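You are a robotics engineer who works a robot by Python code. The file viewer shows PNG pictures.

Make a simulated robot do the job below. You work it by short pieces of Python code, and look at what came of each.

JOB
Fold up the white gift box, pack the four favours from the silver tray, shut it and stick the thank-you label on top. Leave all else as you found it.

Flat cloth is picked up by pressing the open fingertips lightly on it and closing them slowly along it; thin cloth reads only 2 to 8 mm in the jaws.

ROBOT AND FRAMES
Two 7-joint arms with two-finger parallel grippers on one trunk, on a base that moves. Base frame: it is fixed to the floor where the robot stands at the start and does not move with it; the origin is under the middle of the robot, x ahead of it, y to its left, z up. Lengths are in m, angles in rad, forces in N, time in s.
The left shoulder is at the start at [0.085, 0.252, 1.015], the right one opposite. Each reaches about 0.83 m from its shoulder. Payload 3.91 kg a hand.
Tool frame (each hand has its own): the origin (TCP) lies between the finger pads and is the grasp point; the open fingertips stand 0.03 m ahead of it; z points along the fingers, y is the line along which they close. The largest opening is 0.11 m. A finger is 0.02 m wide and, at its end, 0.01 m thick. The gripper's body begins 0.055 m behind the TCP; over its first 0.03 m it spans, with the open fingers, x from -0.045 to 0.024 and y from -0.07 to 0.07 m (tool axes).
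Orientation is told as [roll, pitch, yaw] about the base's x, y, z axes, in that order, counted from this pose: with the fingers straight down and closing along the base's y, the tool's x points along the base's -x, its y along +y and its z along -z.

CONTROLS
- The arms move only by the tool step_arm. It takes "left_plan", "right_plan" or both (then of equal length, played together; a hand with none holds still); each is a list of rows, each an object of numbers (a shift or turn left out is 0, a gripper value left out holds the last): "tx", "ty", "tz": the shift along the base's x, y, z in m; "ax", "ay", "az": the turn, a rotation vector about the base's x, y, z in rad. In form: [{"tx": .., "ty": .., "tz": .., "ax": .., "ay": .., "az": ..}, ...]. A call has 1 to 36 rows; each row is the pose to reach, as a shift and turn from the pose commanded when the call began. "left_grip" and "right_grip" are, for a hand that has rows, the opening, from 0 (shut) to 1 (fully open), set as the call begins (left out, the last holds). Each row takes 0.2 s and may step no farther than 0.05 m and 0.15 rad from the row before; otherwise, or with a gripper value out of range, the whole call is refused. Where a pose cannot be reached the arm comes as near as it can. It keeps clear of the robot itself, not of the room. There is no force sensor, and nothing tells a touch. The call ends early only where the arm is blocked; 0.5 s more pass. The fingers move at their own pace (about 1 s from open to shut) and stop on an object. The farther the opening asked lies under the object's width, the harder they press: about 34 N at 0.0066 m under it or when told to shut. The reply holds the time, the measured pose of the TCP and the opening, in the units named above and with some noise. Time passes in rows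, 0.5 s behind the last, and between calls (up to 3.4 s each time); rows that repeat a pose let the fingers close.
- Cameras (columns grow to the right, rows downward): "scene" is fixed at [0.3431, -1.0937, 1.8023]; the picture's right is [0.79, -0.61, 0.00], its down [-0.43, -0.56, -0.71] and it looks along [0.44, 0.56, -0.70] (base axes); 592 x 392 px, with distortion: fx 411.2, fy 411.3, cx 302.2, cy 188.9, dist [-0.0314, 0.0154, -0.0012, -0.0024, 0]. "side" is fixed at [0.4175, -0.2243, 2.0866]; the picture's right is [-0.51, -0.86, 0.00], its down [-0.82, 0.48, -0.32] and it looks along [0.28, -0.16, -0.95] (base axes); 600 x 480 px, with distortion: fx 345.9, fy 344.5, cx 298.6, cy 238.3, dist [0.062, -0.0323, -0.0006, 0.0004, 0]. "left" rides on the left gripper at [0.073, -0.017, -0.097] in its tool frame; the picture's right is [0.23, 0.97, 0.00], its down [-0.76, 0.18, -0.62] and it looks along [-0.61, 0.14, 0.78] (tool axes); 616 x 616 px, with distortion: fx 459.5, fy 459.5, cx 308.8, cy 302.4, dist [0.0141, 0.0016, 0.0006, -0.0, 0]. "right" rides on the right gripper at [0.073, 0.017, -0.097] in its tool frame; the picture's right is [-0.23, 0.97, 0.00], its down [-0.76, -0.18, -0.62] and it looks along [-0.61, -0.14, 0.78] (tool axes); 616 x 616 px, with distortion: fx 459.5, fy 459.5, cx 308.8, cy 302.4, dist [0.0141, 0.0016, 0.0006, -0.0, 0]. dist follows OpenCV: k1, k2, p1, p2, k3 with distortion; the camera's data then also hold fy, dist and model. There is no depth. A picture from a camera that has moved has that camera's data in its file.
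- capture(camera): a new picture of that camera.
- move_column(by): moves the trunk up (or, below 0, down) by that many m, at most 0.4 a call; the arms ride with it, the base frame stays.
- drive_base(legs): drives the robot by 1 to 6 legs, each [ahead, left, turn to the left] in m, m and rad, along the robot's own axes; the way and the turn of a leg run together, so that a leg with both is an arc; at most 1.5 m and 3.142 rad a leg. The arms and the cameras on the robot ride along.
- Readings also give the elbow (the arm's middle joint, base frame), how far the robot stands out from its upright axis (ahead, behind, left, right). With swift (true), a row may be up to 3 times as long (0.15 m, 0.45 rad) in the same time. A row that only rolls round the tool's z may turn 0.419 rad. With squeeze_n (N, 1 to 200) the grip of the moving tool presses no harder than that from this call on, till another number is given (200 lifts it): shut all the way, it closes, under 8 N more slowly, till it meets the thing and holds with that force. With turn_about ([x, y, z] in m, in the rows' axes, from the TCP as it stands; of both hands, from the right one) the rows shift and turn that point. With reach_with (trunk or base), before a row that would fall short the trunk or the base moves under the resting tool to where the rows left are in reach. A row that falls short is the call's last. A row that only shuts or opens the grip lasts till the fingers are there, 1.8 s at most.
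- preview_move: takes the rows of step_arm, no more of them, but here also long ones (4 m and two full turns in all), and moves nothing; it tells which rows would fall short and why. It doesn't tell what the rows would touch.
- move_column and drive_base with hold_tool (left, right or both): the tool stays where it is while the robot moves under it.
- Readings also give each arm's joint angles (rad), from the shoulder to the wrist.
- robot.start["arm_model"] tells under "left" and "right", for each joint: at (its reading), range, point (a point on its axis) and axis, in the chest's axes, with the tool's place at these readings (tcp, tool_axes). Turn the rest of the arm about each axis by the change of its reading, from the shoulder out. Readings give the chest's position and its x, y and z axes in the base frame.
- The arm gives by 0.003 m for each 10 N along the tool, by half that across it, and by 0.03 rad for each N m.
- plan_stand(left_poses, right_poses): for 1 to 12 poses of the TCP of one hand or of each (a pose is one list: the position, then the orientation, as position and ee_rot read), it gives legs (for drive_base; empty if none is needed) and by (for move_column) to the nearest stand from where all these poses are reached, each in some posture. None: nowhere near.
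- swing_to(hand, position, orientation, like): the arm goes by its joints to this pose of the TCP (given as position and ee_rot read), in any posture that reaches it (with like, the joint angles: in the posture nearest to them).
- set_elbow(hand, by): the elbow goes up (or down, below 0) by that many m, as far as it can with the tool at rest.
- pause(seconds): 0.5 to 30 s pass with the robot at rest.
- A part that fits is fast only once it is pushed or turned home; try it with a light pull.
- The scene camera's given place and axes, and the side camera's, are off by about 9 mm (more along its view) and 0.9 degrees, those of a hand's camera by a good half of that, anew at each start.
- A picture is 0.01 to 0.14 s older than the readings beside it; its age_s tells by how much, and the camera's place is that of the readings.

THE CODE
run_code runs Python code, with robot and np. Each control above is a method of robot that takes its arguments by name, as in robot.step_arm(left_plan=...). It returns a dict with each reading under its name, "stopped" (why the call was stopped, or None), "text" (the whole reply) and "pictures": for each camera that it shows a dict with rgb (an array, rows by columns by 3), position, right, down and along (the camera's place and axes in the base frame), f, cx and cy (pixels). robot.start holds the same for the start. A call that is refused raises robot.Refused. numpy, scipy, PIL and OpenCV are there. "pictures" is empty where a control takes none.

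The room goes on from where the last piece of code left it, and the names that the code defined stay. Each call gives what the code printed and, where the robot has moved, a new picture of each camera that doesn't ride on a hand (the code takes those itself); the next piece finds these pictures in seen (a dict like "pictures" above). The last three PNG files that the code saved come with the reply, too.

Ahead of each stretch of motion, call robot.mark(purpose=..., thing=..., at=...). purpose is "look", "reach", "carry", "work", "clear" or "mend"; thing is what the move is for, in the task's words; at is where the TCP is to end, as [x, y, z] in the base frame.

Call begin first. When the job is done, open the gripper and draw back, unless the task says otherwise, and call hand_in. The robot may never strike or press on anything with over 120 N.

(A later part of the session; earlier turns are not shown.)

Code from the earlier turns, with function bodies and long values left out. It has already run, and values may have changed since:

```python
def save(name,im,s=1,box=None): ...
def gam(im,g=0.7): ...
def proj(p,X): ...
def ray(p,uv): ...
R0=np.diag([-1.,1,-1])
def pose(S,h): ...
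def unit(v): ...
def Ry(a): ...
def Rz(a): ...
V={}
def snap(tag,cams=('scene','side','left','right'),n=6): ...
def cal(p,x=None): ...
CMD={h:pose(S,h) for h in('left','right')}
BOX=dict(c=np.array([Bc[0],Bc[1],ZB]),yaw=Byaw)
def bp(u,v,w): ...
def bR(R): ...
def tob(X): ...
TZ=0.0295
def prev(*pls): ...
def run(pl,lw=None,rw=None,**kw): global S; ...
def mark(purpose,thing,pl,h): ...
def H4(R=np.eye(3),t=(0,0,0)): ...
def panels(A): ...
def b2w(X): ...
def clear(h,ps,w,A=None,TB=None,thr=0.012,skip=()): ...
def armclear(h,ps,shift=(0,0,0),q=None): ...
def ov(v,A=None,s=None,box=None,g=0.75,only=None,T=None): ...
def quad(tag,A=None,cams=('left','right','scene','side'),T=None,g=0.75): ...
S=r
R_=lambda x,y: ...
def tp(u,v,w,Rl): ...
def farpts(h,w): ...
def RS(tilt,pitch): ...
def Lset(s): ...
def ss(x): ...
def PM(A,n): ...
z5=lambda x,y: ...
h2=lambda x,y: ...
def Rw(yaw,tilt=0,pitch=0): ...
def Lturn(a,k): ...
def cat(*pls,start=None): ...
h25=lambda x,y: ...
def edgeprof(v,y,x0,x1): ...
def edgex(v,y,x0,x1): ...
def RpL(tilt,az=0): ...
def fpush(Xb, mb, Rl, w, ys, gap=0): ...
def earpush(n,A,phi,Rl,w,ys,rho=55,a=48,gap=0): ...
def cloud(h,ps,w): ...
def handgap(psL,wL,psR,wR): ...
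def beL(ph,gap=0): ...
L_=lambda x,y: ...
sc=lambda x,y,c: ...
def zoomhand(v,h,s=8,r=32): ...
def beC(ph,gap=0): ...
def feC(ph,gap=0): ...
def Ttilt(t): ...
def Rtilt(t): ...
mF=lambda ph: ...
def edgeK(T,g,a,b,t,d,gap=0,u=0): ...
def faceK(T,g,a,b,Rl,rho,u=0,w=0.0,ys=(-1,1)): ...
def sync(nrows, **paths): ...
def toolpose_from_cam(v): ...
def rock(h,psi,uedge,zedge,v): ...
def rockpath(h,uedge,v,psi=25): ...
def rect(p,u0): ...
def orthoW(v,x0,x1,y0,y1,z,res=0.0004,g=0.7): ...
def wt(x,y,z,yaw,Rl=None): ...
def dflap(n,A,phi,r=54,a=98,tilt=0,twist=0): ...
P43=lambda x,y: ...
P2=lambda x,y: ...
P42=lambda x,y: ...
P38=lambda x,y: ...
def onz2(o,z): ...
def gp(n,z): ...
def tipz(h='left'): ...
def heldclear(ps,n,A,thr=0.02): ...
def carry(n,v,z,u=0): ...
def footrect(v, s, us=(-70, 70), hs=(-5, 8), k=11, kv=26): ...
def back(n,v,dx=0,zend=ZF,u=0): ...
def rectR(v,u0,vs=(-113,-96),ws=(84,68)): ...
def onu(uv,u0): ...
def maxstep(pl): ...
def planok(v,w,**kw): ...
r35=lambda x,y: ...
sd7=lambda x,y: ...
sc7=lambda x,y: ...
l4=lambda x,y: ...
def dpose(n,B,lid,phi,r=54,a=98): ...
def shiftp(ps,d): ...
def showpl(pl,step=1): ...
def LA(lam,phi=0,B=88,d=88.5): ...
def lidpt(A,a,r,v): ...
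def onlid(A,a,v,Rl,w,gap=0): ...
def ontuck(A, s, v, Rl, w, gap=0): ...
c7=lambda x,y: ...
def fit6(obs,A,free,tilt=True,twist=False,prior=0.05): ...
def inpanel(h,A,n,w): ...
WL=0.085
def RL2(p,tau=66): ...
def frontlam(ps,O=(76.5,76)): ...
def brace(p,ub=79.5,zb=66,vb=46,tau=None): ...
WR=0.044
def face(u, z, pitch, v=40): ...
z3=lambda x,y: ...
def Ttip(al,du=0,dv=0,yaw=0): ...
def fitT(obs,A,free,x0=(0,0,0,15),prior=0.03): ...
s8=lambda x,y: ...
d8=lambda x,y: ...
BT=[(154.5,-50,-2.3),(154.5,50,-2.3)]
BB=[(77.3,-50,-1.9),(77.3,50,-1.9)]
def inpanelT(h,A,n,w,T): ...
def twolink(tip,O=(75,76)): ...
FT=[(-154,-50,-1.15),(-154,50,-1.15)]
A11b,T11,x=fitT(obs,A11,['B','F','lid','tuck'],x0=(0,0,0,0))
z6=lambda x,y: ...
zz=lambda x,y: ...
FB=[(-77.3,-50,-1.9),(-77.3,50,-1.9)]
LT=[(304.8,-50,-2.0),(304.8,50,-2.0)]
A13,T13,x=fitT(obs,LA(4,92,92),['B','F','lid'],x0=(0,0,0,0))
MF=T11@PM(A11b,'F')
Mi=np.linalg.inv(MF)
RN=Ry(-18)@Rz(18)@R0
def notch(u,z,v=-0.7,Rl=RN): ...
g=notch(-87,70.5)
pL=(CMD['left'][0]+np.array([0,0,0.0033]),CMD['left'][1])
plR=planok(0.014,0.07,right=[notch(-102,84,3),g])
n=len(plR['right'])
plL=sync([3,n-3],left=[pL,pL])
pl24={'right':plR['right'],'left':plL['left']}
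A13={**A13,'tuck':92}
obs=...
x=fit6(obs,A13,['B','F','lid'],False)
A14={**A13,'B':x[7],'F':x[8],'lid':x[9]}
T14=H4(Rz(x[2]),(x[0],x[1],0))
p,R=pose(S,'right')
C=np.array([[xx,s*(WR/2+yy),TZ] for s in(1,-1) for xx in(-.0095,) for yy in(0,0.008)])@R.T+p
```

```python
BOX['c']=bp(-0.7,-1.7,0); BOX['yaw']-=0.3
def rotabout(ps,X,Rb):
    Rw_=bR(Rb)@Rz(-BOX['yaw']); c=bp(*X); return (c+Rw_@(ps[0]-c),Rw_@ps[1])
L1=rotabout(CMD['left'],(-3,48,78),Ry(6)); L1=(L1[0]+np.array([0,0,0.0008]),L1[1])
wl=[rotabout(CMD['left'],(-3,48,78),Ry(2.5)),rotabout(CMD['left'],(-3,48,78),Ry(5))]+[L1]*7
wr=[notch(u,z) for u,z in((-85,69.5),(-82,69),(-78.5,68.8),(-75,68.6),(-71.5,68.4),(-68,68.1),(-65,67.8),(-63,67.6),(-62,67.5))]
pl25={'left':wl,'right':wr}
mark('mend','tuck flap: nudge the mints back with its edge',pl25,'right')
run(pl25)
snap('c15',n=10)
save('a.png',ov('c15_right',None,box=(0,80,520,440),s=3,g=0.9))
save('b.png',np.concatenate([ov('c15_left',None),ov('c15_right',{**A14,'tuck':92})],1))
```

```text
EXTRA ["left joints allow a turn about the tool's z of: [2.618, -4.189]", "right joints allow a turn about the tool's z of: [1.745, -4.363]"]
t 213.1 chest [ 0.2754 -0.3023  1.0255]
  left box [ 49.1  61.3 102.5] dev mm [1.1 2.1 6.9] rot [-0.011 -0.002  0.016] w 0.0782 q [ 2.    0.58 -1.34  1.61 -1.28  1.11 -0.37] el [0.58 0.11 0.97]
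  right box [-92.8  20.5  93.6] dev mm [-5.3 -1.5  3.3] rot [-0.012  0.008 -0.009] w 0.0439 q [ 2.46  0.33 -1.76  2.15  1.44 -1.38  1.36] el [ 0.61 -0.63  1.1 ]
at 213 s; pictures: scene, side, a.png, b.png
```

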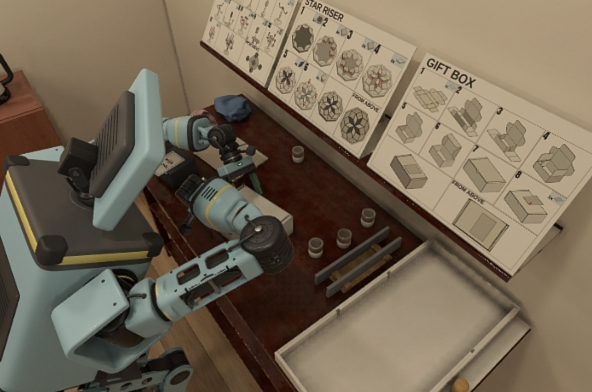

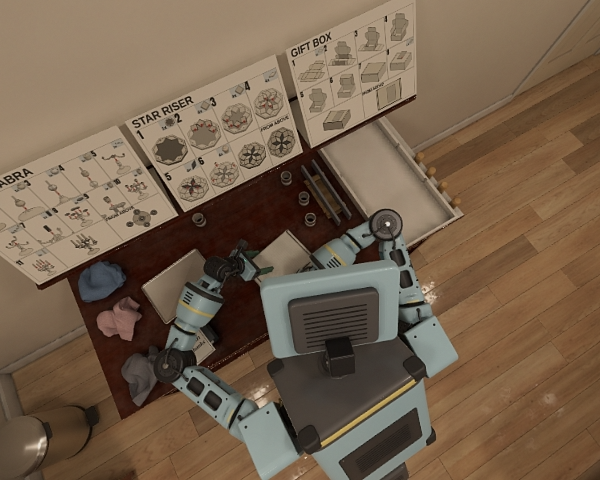

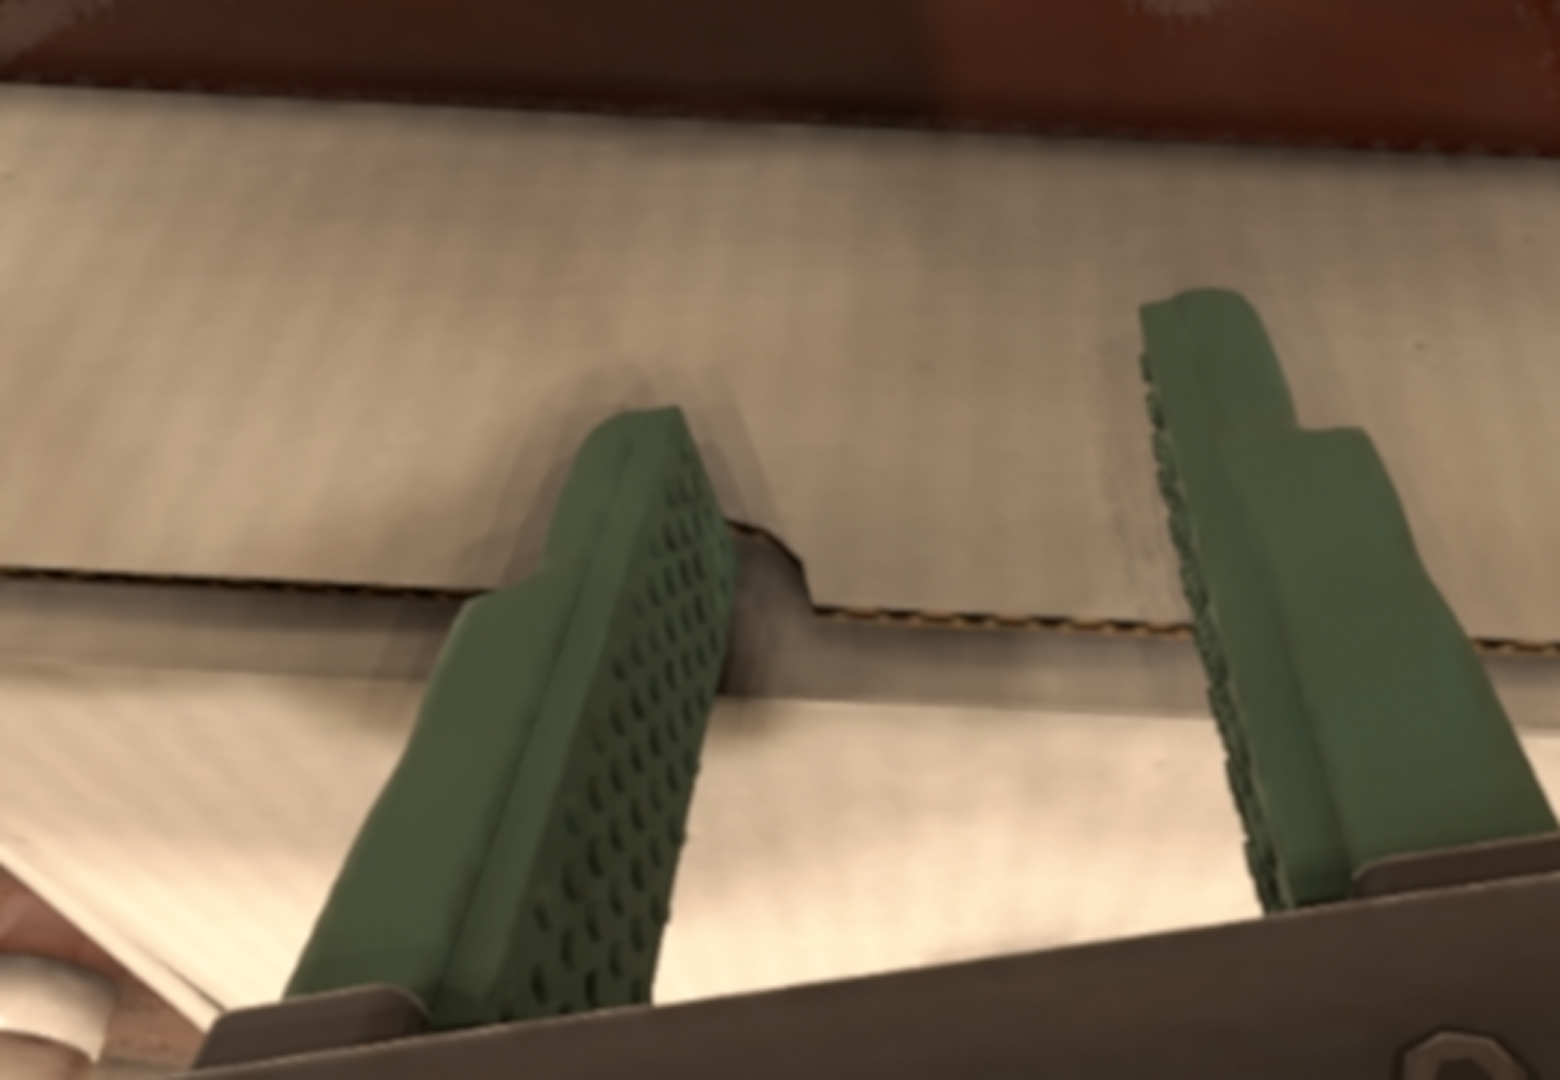

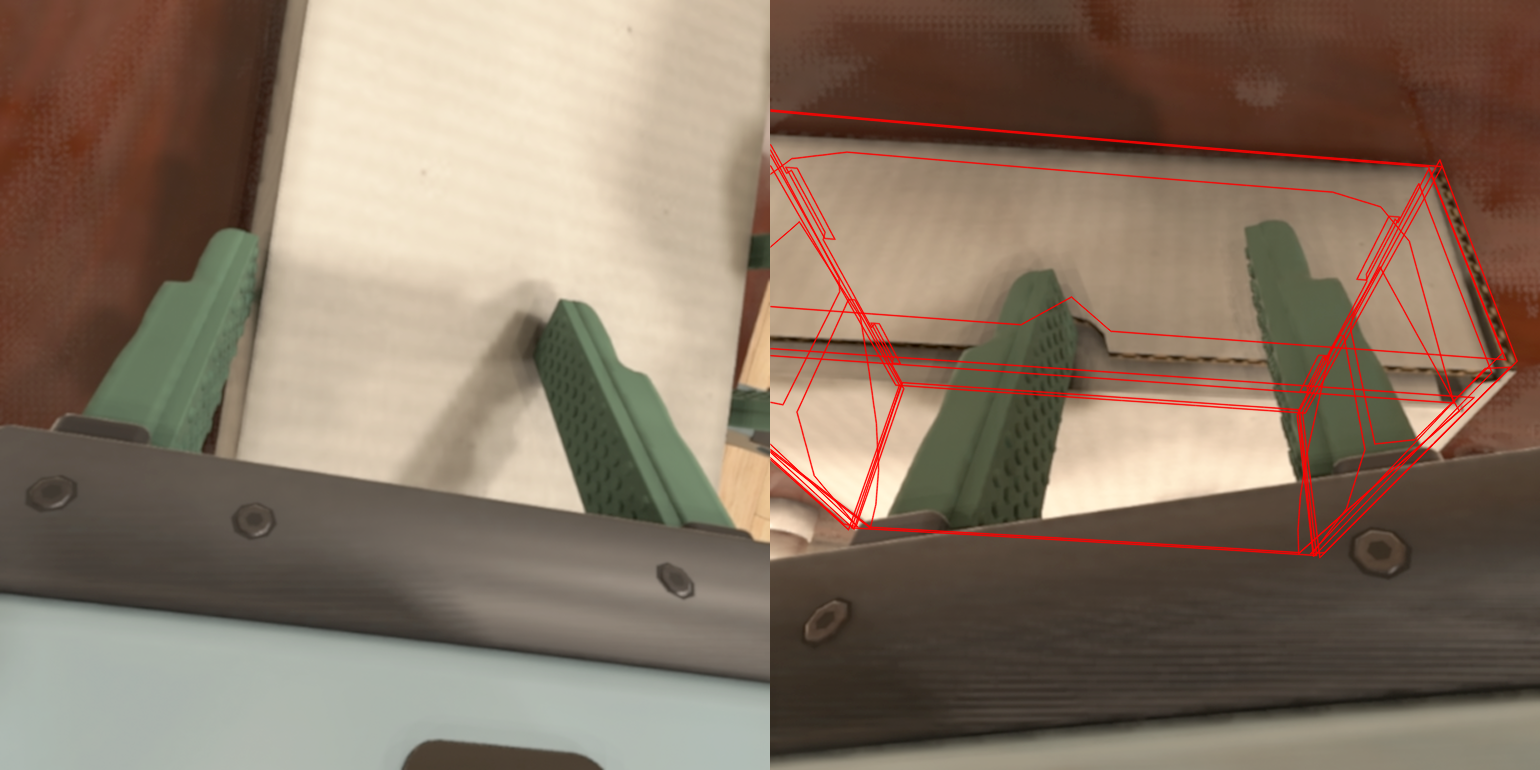

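```python
snap('c15b',('right',),20)
save('a.png',np.concatenate([ov('c14_right',None,box=(466,250,616,400),g=0.8),ov('c15b_right',None,box=(466,250,616,400),g=0.8)],1))
obs=[('c15_left',L_(307,5),'B',*BT),('c15_left',L_(236,455),'B',*BT),('c15_left',L_(289,5),'base',*BB),('c15_left',L_(217,452),'base',*BB),
('c15_left',L_(766,60),'lid',*LT),('c15_left',L_(721,490),'lid',*LT),
('c15_right',zz(100,577),'F',*FT),('c15_right',zz(1150,629),'F',*FT),('c15_right',zz(815,612),'F',(-154,10.4,-1.15)),
('c15_right',zz(100,87),'base',*FB),('c15_right',zz(1400,152),'base',*FB),
('c15_right',zz(100,672),'lid',*LT),('c15_right',zz(1150,718),'lid',*LT),
('c15_right',R_(1516,371),'oL',(-76.5,186.5,-2.3)),('c15_right',R_(1443,163),'base',(-76.5,109.6,-2))]
x=fit6(obs,A14,['B','F','lid'],False); A15={**A14,'B':x[7],'F':x[8],'lid':x[9]}; T15=H4(Rz(x[2]),(x[0],x[1],0))
print('lambda',180-A15['B']-A15['lid'],inpanelT('left',A15,'lid',0.0782,T15), inpanelT('left',A15,'B',0.0782,T15))
p,R=pose(S,'right'); C=np.array([[-.0095,-(WR/2+yy),TZ-zz_] for zz_ in(0,0.015) for yy in(0,0.008)])@R.T+p
print((tob(C)@np.linalg.inv(T15)[:3,:3].T+np.linalg.inv(T15)[:3,3]).round(1))
print(panels(A15)['tuck'][[0,3]].round(1),panels(A15)['F'][1].round(1))
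```

```text
du,dv,yaw,roll,pitch,dz,twist [ 5.5  3.1  2.6 -0.   0.   0.   0. ] {'B': np.float64(88.8), 'F': np.float64(92.4), 'lid': np.float64(88.0)} res [ 0.8  0.7  1.1  0.6 -2.2  0.9  0.3 -0.3 -0.  -0.  -0.3 -1.3 -0.5 -0.5  0.7 -1.1 -0.6  0.3] cost 6.6
lambda 3.1907540993254173 [[ 78.5  46.2  -1.3]
 [ 77.   31.7 -13.6]
 [ -2.8  43.9  11. ]
 [ -4.2  29.4  -1.2]] [[83.2 46.2 79.5]
 [95.4 31.7 77.6]
 [68.1 43.9 -1.3]
 [80.2 29.4 -3.1]]
[[-74.5   2.4  70.4]
 [-72.6  -5.3  71.2]
 [-79.    2.8  84.7]
 [-77.1  -4.9  85.5]]
[[-70.  -93.   85.1]
 [-71.5 -73.   12.1]] [ -72.  -105.    76.2]
at 213 s; pictures: a.png
```

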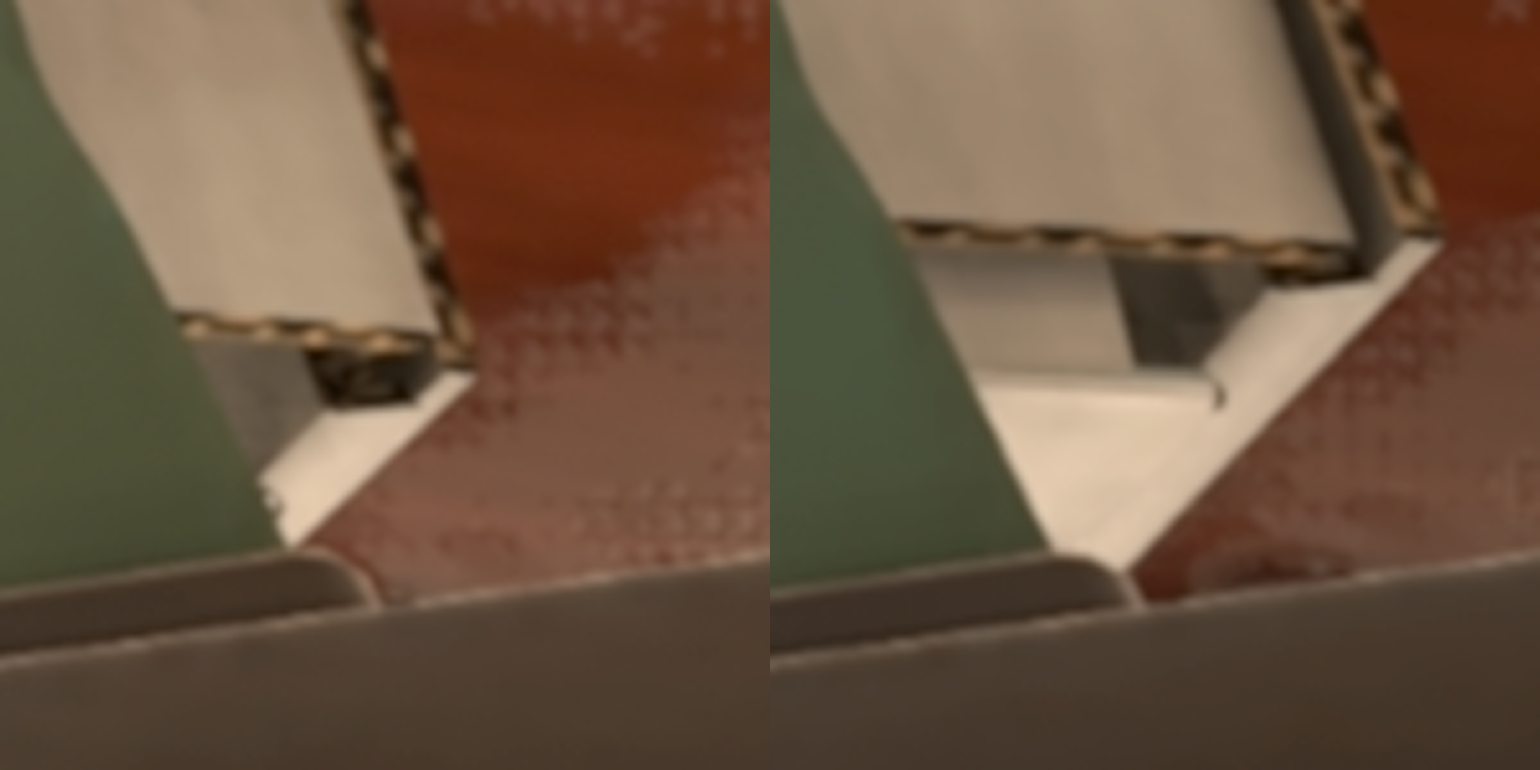

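```python
p=cal(V['c15b_right']); im=p['rgb'].astype(float) if 'rgb' in p else None
save('a.png',ov('c15b_right',None,box=(520,285,570,335),s=20,g=0.7))
for phi in(86,90,94,98,102,106):
    M=T15@PM({**A15,'tuck':phi},'tuck'); W=b2w(np.array([(M@[304+s,93,-2.3,1])[:3] for s in(1.5,10)])); q=proj(p,W); d=q[1]-q[0]
    print(phi,q.round(1).tolist(),round(np.degrees(np.arctan2(-d[0],-d[1])),1))
M=T15@PM(A15,'F'); W=b2w(np.array([(M@[-s,105,-2.3,1])[:3] for s in(154,130)])); q=proj(p,W); d=q[1]-q[0]; print('F',q.round(1).tolist(),round(np.degrees(np.arctan2(-d[0],-d[1])),1))
g=gam(p,0.7).astype(float).mean(2)
xs=[]
for y in range(301,321):
    r=g[y,528:546]; k=np.argmin(np.diff(r)); w=np.maximum(-np.diff(r)[max(k-2,0):k+3],0); xs.append(528+.5+(np.arange(max(k-2,0),max(k-2,0)+len(w))@w)/w.sum())
print(np.round(xs,1)); print('tuck edge angle',np.degrees(np.arctan(np.polyfit(range(303,319),xs[2:18],1)[0])))
xs=[]
for y in range(255,295):
    x0=int(565+(y-250)*0.327); r=g[y,x0-5:x0+5]; k=np.argmin(np.diff(r)); w=np.maximum(-np.diff(r)[max(k-2,0):k+3],0); xs.append(x0-5+.5+(np.arange(max(k-2,0),max(k-2,0)+len(w))@w)/w.sum())
print('wall edge angle',np.degrees(np.arctan(np.polyfit(range(255,295),xs,1)[0])))
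```

```text
86 [[543.0, 317.1], [537.8, 292.3]] 11.9
90 [[542.8, 317.0], [536.7, 293.2]] 14.3
94 [[542.6, 317.0], [535.7, 294.2]] 16.8
98 [[542.4, 317.0], [534.7, 295.4]] 19.5
102 [[542.1, 317.0], [533.7, 296.7]] 22.5
106 [[541.9, 317.0], [532.8, 298.1]] 25.6
F [[579.3, 295.0], [559.9, 234.4]] 17.7
[531.6 531.8 532.1 532.3 532.6 532.9 533.2 533.4 533.6 534.  534.2 534.3 534.6 534.9 535.1 535.3 535.6 535.8 536.1 536.3]
tuck edge angle 13.88052301799687
wall edge angle 19.138556502163127
at 213 s; pictures: a.png
```

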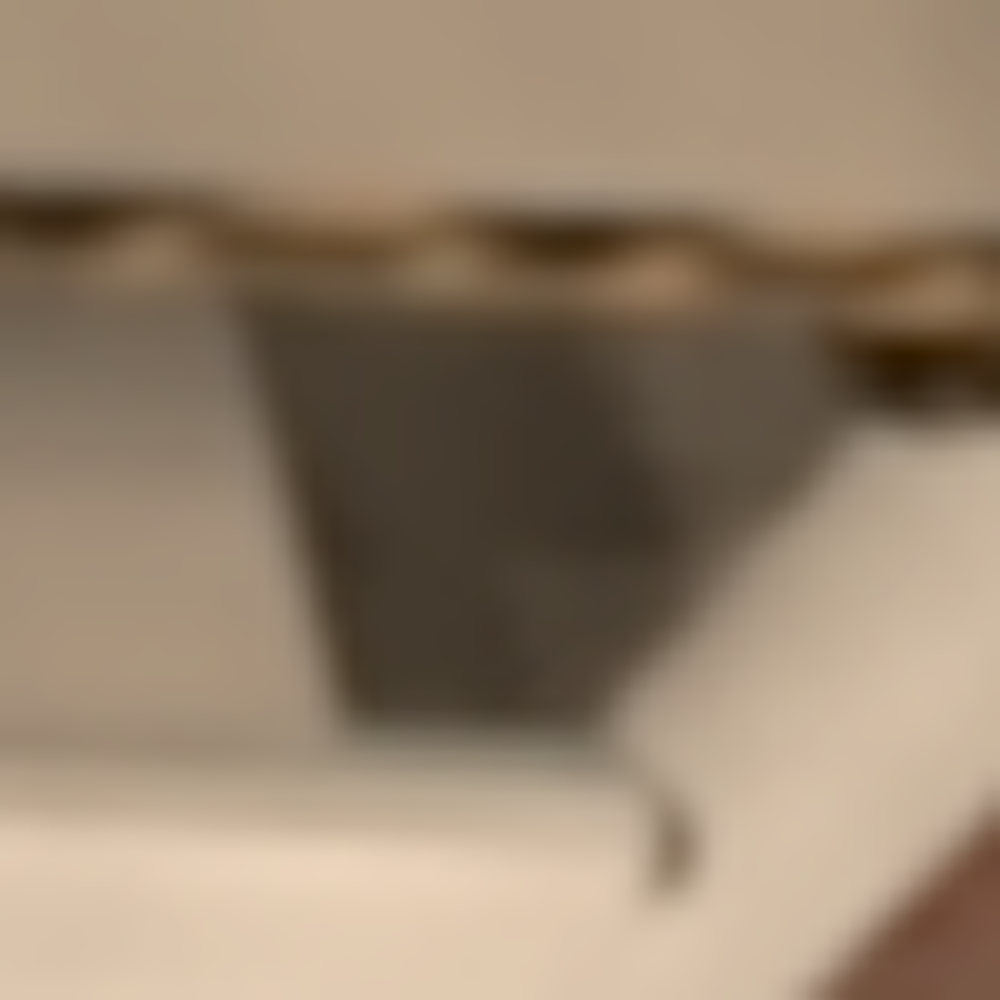

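```python
p=cal(V['c15_right']); P_,R_t=pose(S,'right'); o=R_t.T@(p['position']-P_)
for nm,uv in(('pad corner',(1143,305)),('tip',(1190,292)),('tip back',(1235,290)),('round',(1258,312)),('mid',(1280,365)),('under step',(1298,428)),('step',(1366,428)),('above',(1420,560)),('pad up',(1180,560))):
    d=R_t.T@unit(ray(p,zz(*uv))[0]); out=[]
    for xx in(0.0095,0.006):
        X=(o+d*(xx-o[0])/d[0])*1000; out.append((round(X[1]-22,1),round(29.5-X[2],1)))
    print(nm,[(float(a),float(b)) for a,b in out])
BOXs=dict(BOX); BOX['c']=bp(5.5,3.1,0); BOX['yaw']+=2.6
WG=0.030
def gapf(u,z,pitch,v=40):
    Rl=Rw(90,0,pitch); s=np.sign(Rl[0,1]); return tp(*(np.array([u,v,z])-Rl@np.array([0,s*(WG*500+7.5),-1])),Rl)
g0=gapf(-75,93,30)
plR=planok(0.03,0.135,right=[notch(-88,74,-3),tp(-100,28,92,Ry(-24)@Rz(55)@R0),g0])
showpl(plR,2); clear('right',plR['right'][2:],WG,{**A15,'F':88,'tuck':90},thr=0.02); handgap([CMD['left']],0.078,plR['right'],WG); armclear('right',plR['right']+[gapf(-68,66,20)])
prev(plR,{'right':[gapf(-68,66,20)]})
```

```text
pad corner [(0.7, 2.0), (1.1, -5.5)]
tip [(5.0, 1.4), (5.7, -6.1)]
tip back [(8.8, 3.0), (9.7, -4.4)]
round [(9.9, 8.3), (10.9, 1.1)]
mid [(9.8, 18.4), (10.8, 11.9)]
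under step [(9.2, 28.6), (10.2, 22.7)]
step [(13.7, 30.5), (15.0, 24.7)]
above [(13.1, 47.5), (14.2, 42.8)]
pad up [(-1.5, 42.5), (-1.3, 37.6)]
right
   0 tcp [-105.   20.   95.] tip [-96.  20.  67.] x [-0.91 -0.31 -0.29] z [ 0.31 -0.01 -0.95]
   2 tcp [-113.   21.  102.] tip [-103.   21.   74.] x [-0.85 -0.45 -0.29] z [ 0.33 -0.01 -0.94]
   4 tcp [-113.   24.  110.] tip [-102.   24.   82.] x [-0.72 -0.64 -0.28] z [ 0.37 -0.01 -0.93]
   6 tcp [-112.   28.  118.] tip [-100.   28.   91.] x [-0.52 -0.82 -0.23] z [ 0.41 -0.   -0.91]
   8 tcp [-111.   33.  114.] tip [-97.  33.  87.] x [-0.32 -0.94 -0.15] z [ 0.45 -0.01 -0.89]
   10 tcp [-110.   37.  110.] tip [-95.  37.  84.] x [-0.14 -0.99 -0.07] z [ 0.48 -0.01 -0.88]
   12 tcp [-109.   40.  106.] tip [-94.  40.  81.] x [ 0. -1.  0.] z [ 0.5   0.   -0.87]
right close: f--tuck 8@10, f--lid 9@10, f--F 10@0
hand gap 61 ('f+', 'f-', 12)
right arm: {} maxerr 0.0002
    0 [ 2.46  0.36 -1.75  2.19  1.42 -1.37  1.34] el [ 0.6  -0.64  1.1 ] wr [ 0.57 -0.34  1.04]
    2 [ 2.49  0.36 -1.75  2.23  1.42 -1.38  1.22] el [ 0.6  -0.64  1.11] wr [ 0.55 -0.34  1.04]
    5 [ 2.54  0.34 -1.75  2.25  1.4  -1.37  0.9 ] el [ 0.6  -0.64  1.12] wr [ 0.54 -0.34  1.05]
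    7 [ 2.56  0.32 -1.77  2.26  1.36 -1.36  0.68] el [ 0.6  -0.63  1.13] wr [ 0.54 -0.34  1.05]
    10 [ 2.58  0.28 -1.82  2.28  1.29 -1.34  0.43] el [ 0.6  -0.62  1.14] wr [ 0.53 -0.33  1.04]
    13 [ 2.54  0.27 -1.85  2.16  1.4  -1.27  0.14] el [ 0.6  -0.61  1.12] wr [ 0.56 -0.32  1.03]
rows [13, 1] -> every row is in reach
at 213 s; pictures: scene, side
```

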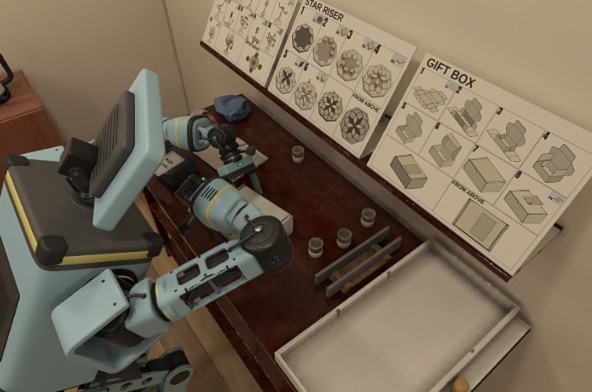

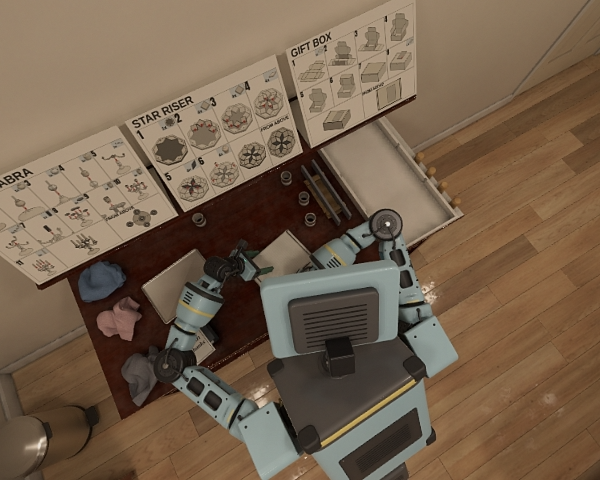

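```python
def gapf(u,z,pitch,v=40):   # pad corner of the far finger
    Rl=Rw(90,0,pitch); s=np.sign(Rl[0,1]); return tp(*(np.array([u,v,z])-Rl@np.array([0,s*WG*500,0])),Rl)
g0=gapf(-80,83,28)
plR=planok(0.03,0.135,right=[notch(-88,75,-3),tp(-101,28,92,Ry(-24)@Rz(55)@R0),g0]); n=len(plR['right'])
ub=Rz(BOX['yaw'])@np.array([1.,0,0]); c0=CMD['left']
wl=[(c0[0]+ub*0.0085*np.clip(i/7,0,1)+np.array([0,0,0.0006])*np.clip(i/7,0,1),c0[1]) for i in range(1,n+1)]
pl26={'right':plR['right'],'left':wl}
clear('right',plR['right'][1:],WG,{**A15,'F':88,'tuck':90},thr=0.02)
mark('mend','gap between front wall and tuck flap',pl26,'right')
run(pl26,rw=WG)
snap('c16',n=10); A16={**A15,'F':88.4,'B':85,'lid':91.7,'tuck':86}
save('a.png',np.concatenate([ov('c16_left',A16),ov('c16_right',A16)],1))
save('b.png',ov('c16_right',None,box=(130,0,530,400),s=3,g=0.9))
```

```text
right close: f--tuck 3@11, f--lid 3@11, f--F 7@11
EXTRA ["left joints allow a turn about the tool's z of: [2.618, -4.189]", "right joints allow a turn about the tool's z of: [2.967, -3.316]"]
t 216.0 chest [ 0.2768 -0.3025  1.0256]
  left box [ 50.1  54.9 101.8] dev mm [-3.1 -0.1  5.6] rot [-0.008  0.009 -0.003] w 0.0783 q [ 2.    0.56 -1.33  1.58 -1.25  1.14 -0.41] el [0.59 0.1  0.97]
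  right box [-107.7   39.7  101.5] dev mm [-0.5 -0.5 -0.5] rot [-0.002 -0.004  0.004] w 0.0295 q [ 2.58  0.26 -1.83  2.27  1.27 -1.32  0.28] el [ 0.6  -0.61  1.13]
at 216 s; pictures: scene, side, a.png, b.png
```

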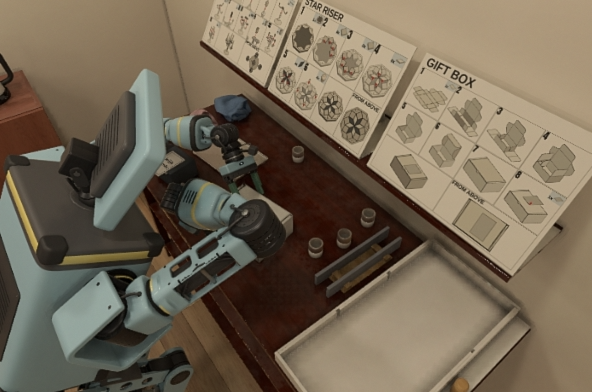

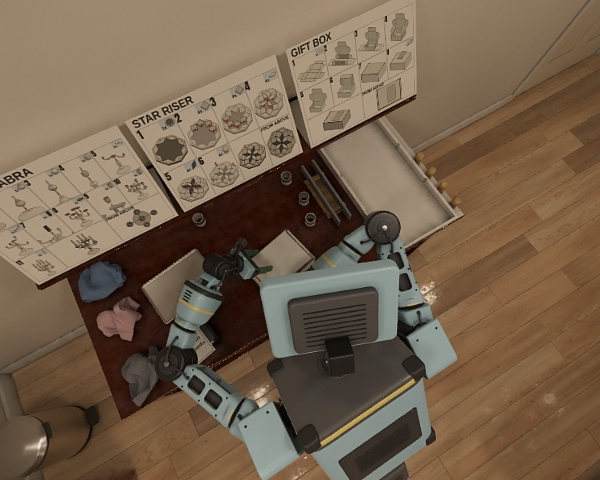

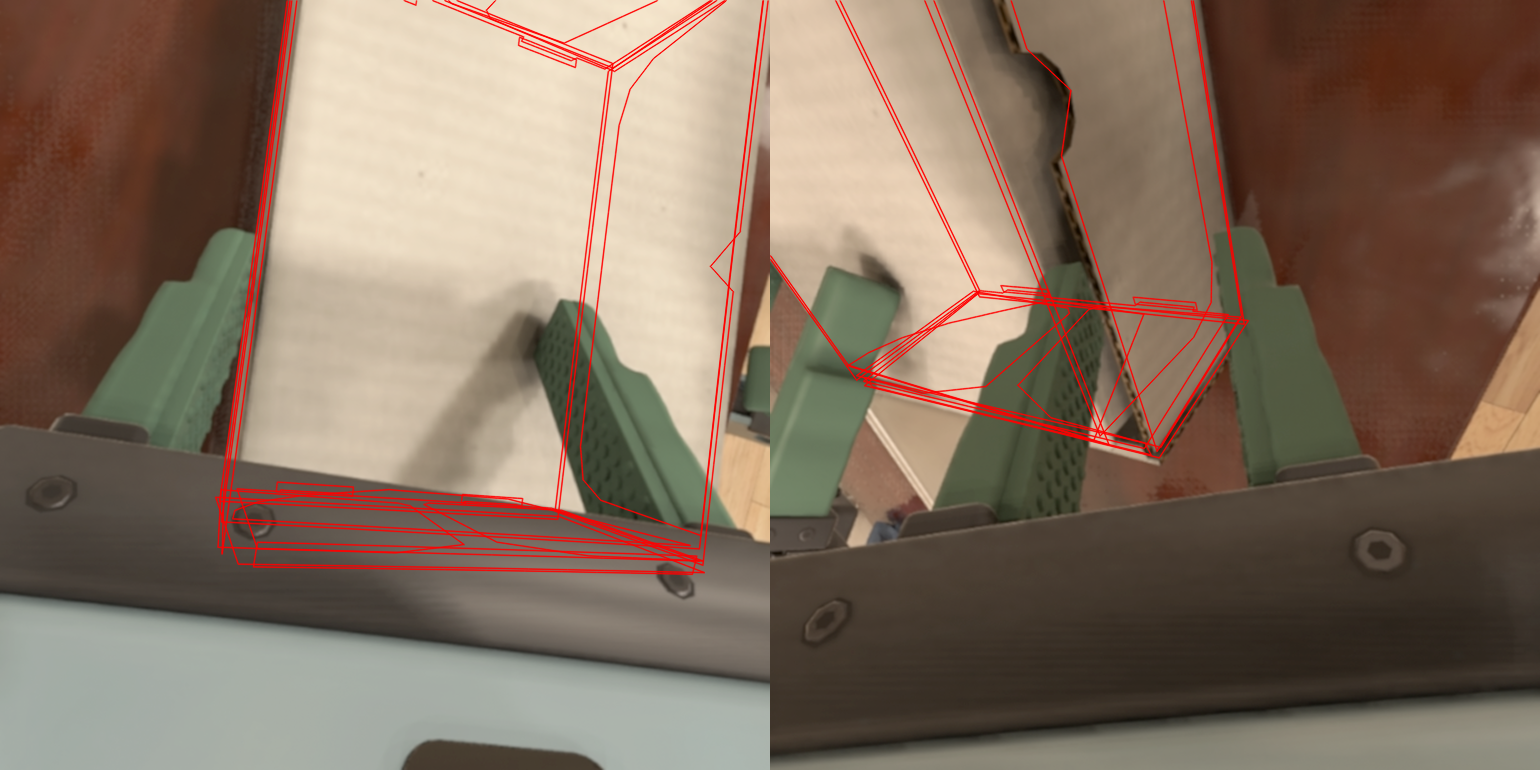

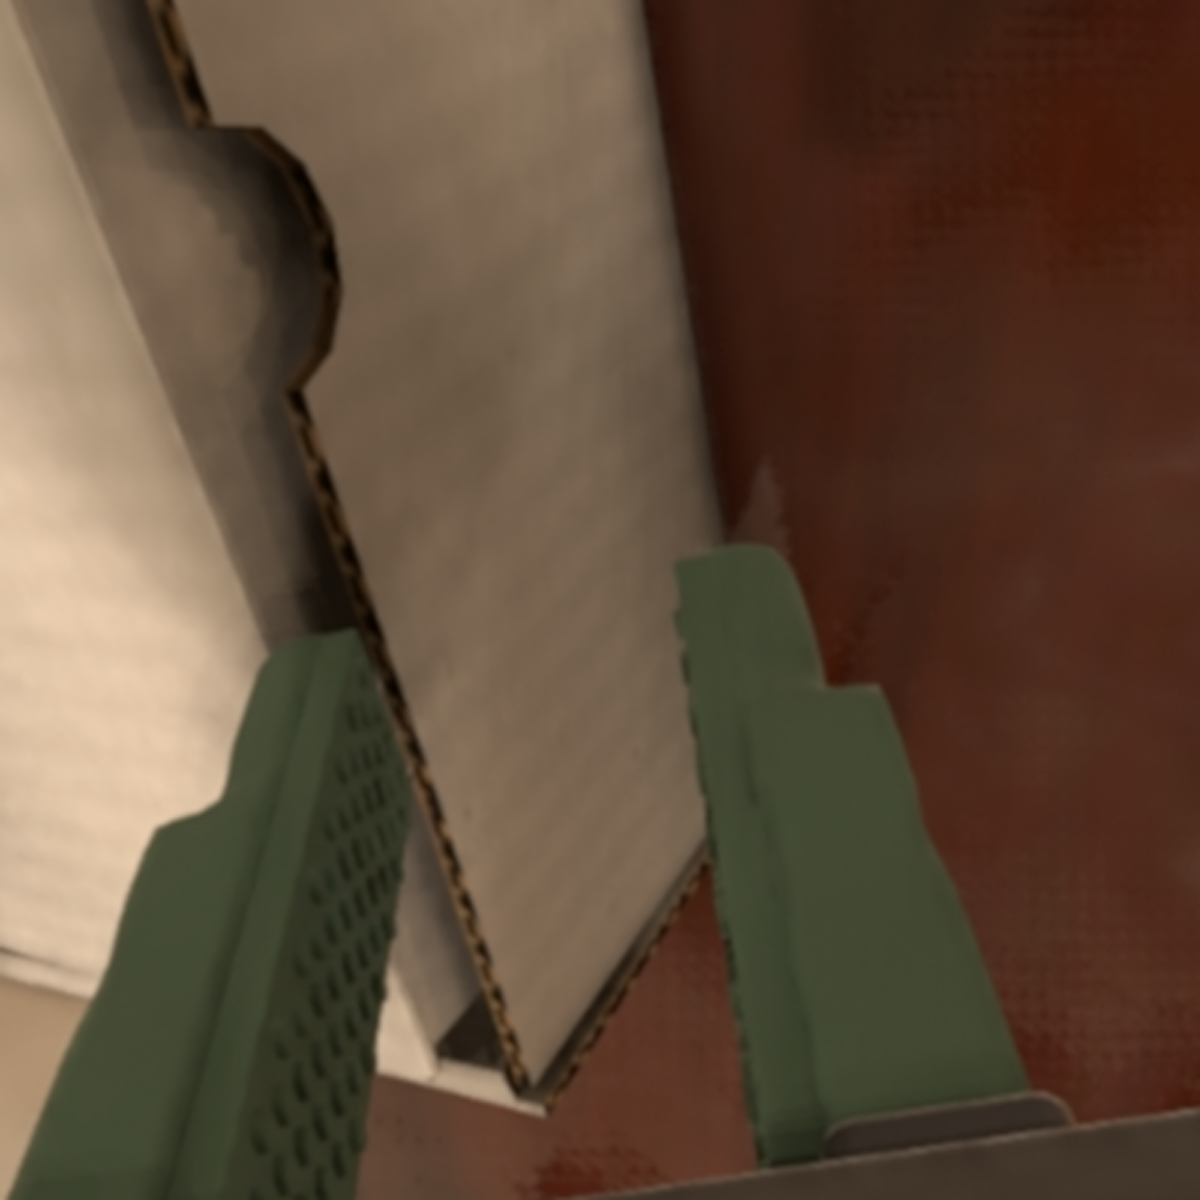

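```python
zq=lambda x,y: np.array([130+(x+.5)/3-.5,(y+.5)/3-.5])
obs=[('c16_left',L_(296,5),'B',*BT),('c16_left',L_(238,455),'B',*BT),
('c16_left',L_(768,120),'lid',*LT),('c16_left',L_(722,480),'lid',*LT),
('c16_right',zq(170,30),'F',*FT),('c16_right',zq(500,1020),'F',*FT),('c16_right',zq(294,392),'F',(-154,10.4,-1.15)),('c16_right',zq(527,1093),'F',(-154,105,-1.15)),
('c16_right',zq(643,10),'base',*FB),('c16_right',zq(722,530),'base',*FB),
('c16_right',zq(20,30),'lid',*LT),('c16_right',zq(255,610),'lid',*LT),('c16_right',zq(432,1080),'lid',(304,98.6,-2.0)),
('c16_right',zq(549,1116),'oL',(-76.5,186.5,-2.3)),('c16_right',zq(5,978),'oL',(-70,186.5,-2.3),(70,186.5,-2.3))]
x=fit6(obs,A16,['B','F','lid'],False); A16={**A16,'B':x[7],'F':x[8],'lid':x[9]}; T16=H4(Rz(x[2]),(x[0],x[1],0))
print('lambda',180-A16['B']-A16['lid'],inpanelT('left',A16,'lid',0.0782,T16), inpanelT('left',A16,'B',0.0782,T16))
p,R=pose(S,'right'); s=np.sign((Rz(-BOX['yaw'])@R)[0,1]); C=np.array([[xx,s*(0.01475+yy),TZ] for xx in(-.0095,.0095) for yy in(0,0.010)])@R.T+p
Ti=np.linalg.inv(T16); print((tob(C)@Ti[:3,:3].T+Ti[:3,3]).round(1))
print(panels(A16)['tuck'][[0,3]].round(1),panels(A16)['F'][1].round(1))
```

```text
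du,dv,yaw,roll,pitch,dz,twist [-0.8  1.1 -0.   0.   0.   0.   0. ] {'B': np.float64(86.5), 'F': np.float64(91.6), 'lid': np.float64(90.1)} res [-0.5  0.2  1.5  0.2 -0.3 -0.4 -0.1 -0.5 -0.3 -1.1 -0.4 -0.2 -0.3  0.4  0.4  2.  -0.6 -0.2 -0.1] cost 4.7
lambda 3.364432601617864 [[ 77.3  44.7  -1. ]
 [ 76.   30.1 -13.1]
 [ -3.8  41.1  11.9]
 [ -5.1  26.5  -0.2]] [[80.  44.7 78.4]
 [92.1 30.1 77.2]
 [67.3 41.1 -2.7]
 [79.4 26.5 -4. ]]
[[-80.   48.   82.4]
 [-71.2  48.1  87.2]
 [-80.   29.   82.5]
 [-71.1  29.1  87.2]]
[[-66.9 -93.   85.3]
 [-76.2 -73.   12.9]] [ -73.2 -105.    76.3]
at 216 s; pictures: none, as the robot has not moved
```

```python
BOX['c']=bp(-0.8,1.1,0)
VG=39
wr=[gapf(u,z,p,VG) for u,z,p in((-80.5,82.5,22),(-80.5,81,14),(-80.3,78.5,8),(-80,75,6),(-80.3,73,6),(-83.5,72.8,6),(-88,72.6,6),(-91.5,72.6,7),(-92,76.5,10),(-88,80.5,15),(-82.5,80.5,19),(-80,79.5,21))]
pl27={'right':wr}; print(maxstep(pl27))
mark('mend','front wall of the gift box: draw it out',pl27,'right')
run(pl27)
snap('c17',n=10); A17={**A16,'F':84.5,'tuck':85}
save('a.png',np.concatenate([ov('c17_left',A17),ov('c17_right',A17)],1))
save('b.png',ov('c17_right',None,box=(130,0,530,400),s=3,g=0.9))
```

```text
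[(np.float64(0.005), np.float64(0.14))]
EXTRA ["right joints allow a turn about the tool's z of: [2.967, -3.142]"]
t 218.7 chest [ 0.2757 -0.3031  1.0248]
  left box [52.1 53.2 96.6] dev mm [-1.8 -0.5  0.4] rot [-0.003  0.001  0.   ] w 0.0782 q [ 2.    0.56 -1.34  1.58 -1.27  1.13 -0.4 ] el [0.59 0.1  0.96]
  right box [-103.6   37.5  102.4] dev mm [ 1.2 -1.2  0.7] rot [0.003 0.004 0.004] w 0.0295 q [ 2.57  0.28 -1.81  2.19  1.43 -1.29  0.15] el [ 0.6  -0.62  1.13]
at 219 s; pictures: scene, side, a.png, b.png
```

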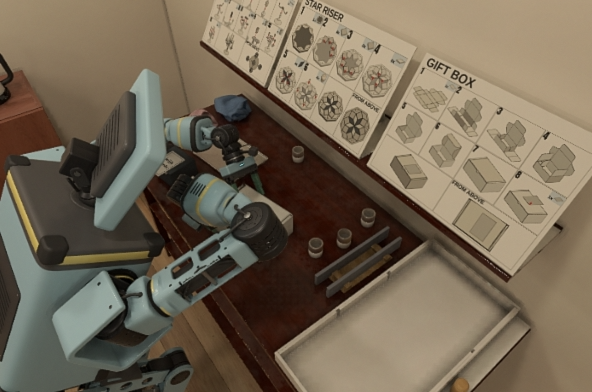

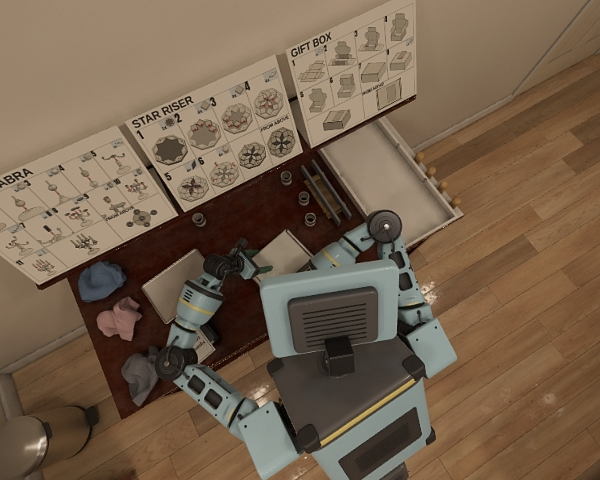

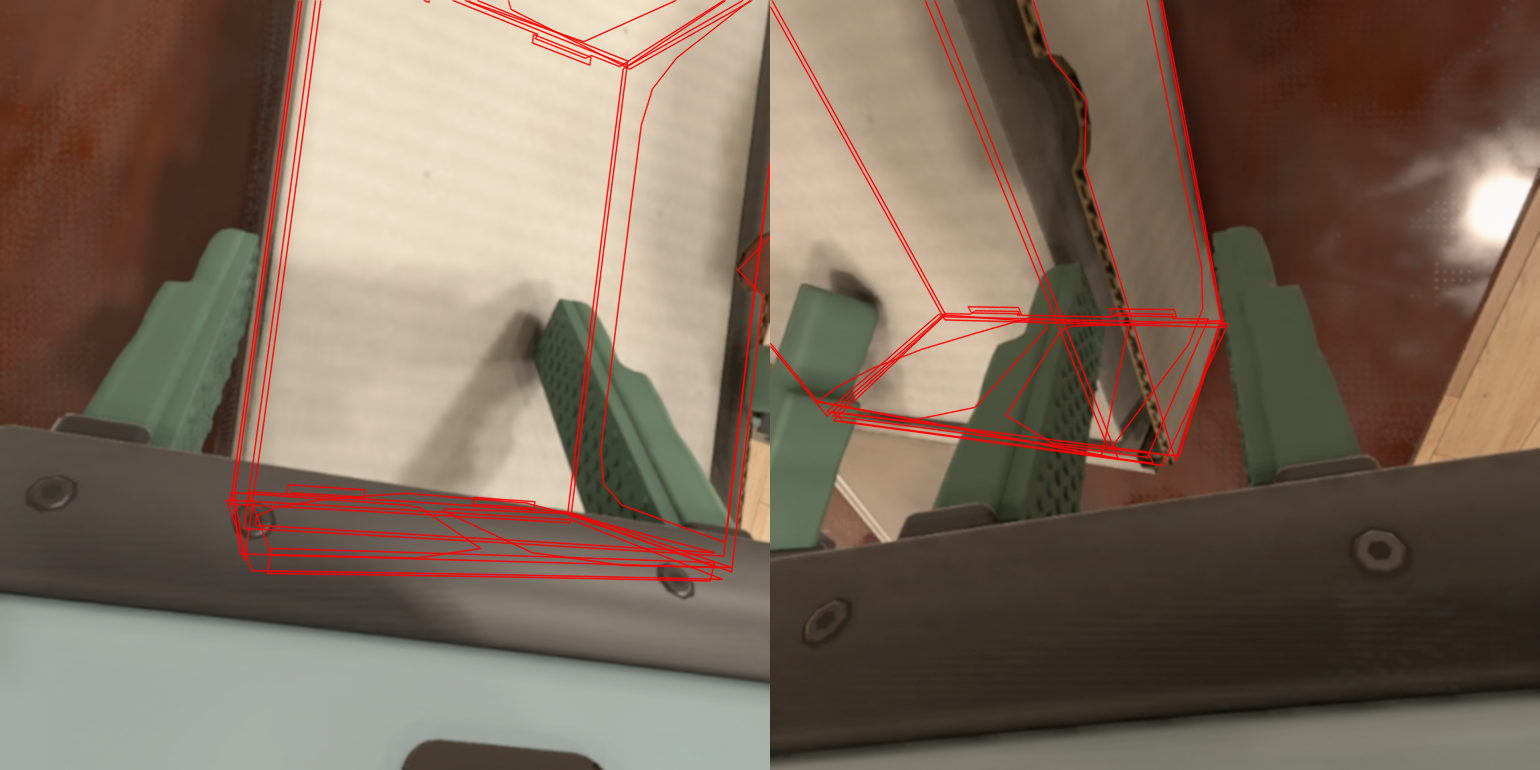

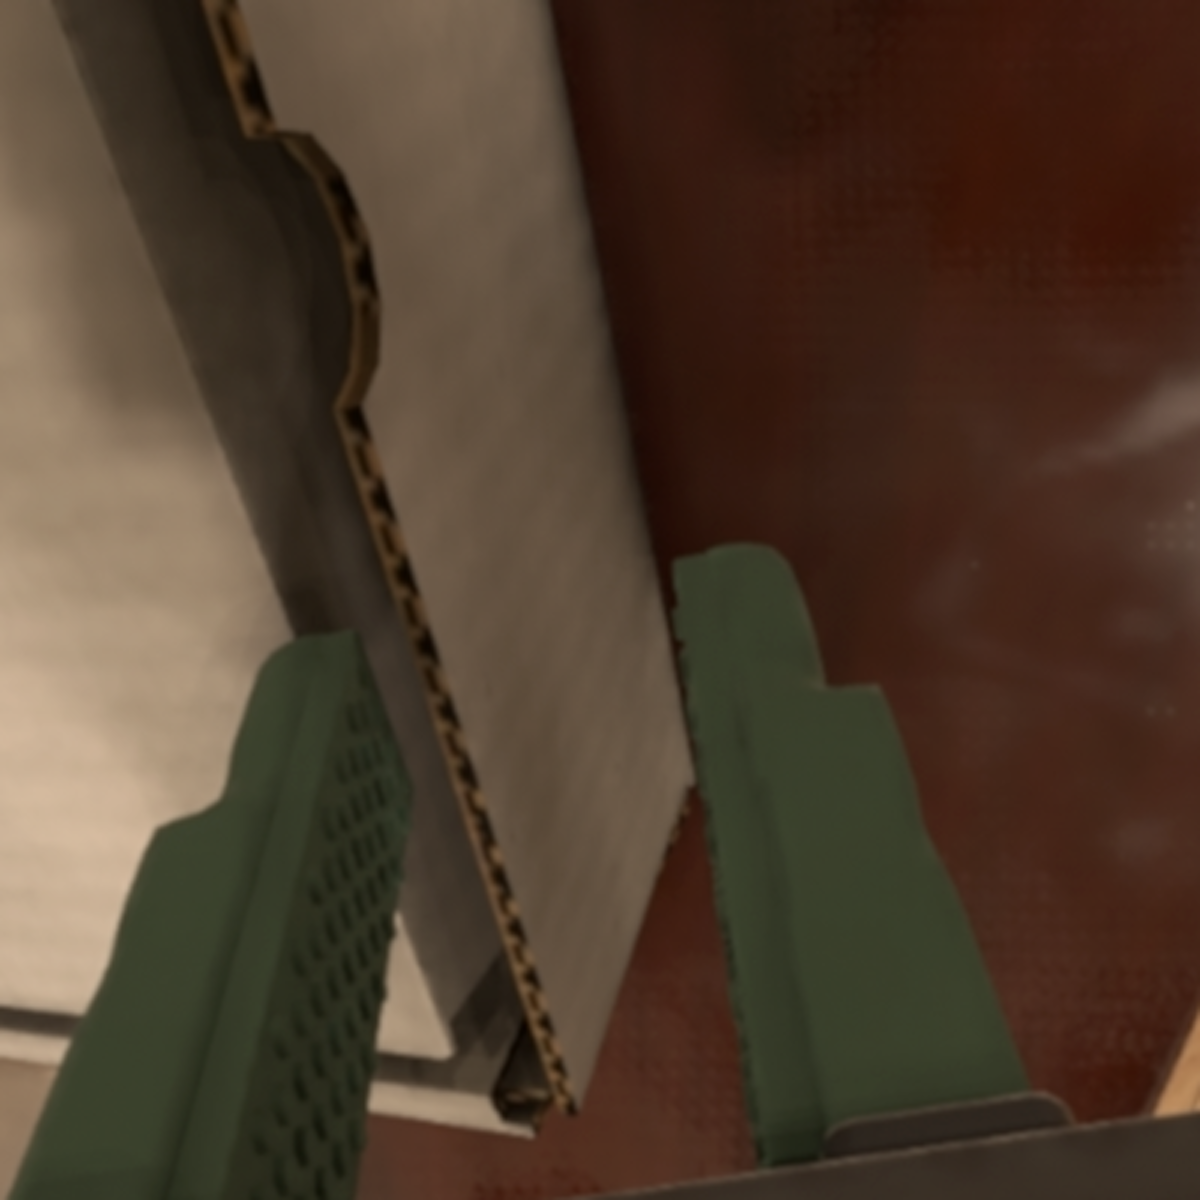

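```python
obs=[('c17_left',L_(304,5),'B',*BT),('c17_left',L_(243,455),'B',*BT),
('c17_left',L_(764,30),'lid',*LT),('c17_left',L_(712,470),'lid',*LT),
('c17_right',zq(230,30),'F',*FT),('c17_right',zq(530,1000),'F',*FT),('c17_right',zq(349,406),'F',(-154,10.4,-1.15)),('c17_right',zq(569,1112),'F',(-154,105,-1.15)),
('c17_right',zq(550,10),'base',*FB),('c17_right',zq(690,770),'base',*FB),
('c17_right',zq(65,30),'lid',*LT),('c17_right',zq(285,610),'lid',*LT),('c17_right',zq(453,1059),'lid',(304,98.6,-2.0)),
('c17_right',zq(536,1139),'oL',(-76.5,186.5,-2.3)),('c17_right',zq(5,1060),'oL',(-70,186.5,-2.3),(70,186.5,-2.3))]
x=fit6(obs,A17,['B','F','lid'],False); A17={**A17,'B':x[7],'F':x[8],'lid':x[9]}; T17=H4(Rz(x[2]),(x[0],x[1],0))
print('lambda',180-A17['B']-A17['lid'],inpanelT('left',A17,'lid',0.0782,T17), inpanelT('left',A17,'B',0.0782,T17))
print(panels(A17)['tuck'][[0,3]].round(1),panels(A17)['F'][1].round(1))
quad('c17',None,cams=('scene','side'))
```

```text
du,dv,yaw,roll,pitch,dz,twist [ 2.   1.  -0.1  0.  -0.   0.   0. ] {'B': np.float64(86.5), 'F': np.float64(85.5), 'lid': np.float64(93.6)} res [ 0.5  0.7 -0.2  0.5  0.2 -0.5 -0.1  0.5 -0.  -0.4  0.1 -0.6 -0.4 -0.4  0.6  1.4 -0.4 -1.2  0.8] cost 3.6
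lambda -0.15293006394888664 [[ 77.6  43.   -0.1]
 [ 75.6  28.4 -12.1]
 [ -2.7  39.7  17. ]
 [ -4.7  25.1   5.1]] [[74.4 43.  78.7]
 [86.5 28.4 77.5]
 [62.3 39.7 -2.6]
 [74.4 25.1 -3.8]]
[[-67.2 -93.   76.2]
 [-73.3 -73.    3.5]] [ -81.5 -105.    76.2]
at 219 s; pictures: a.png
```

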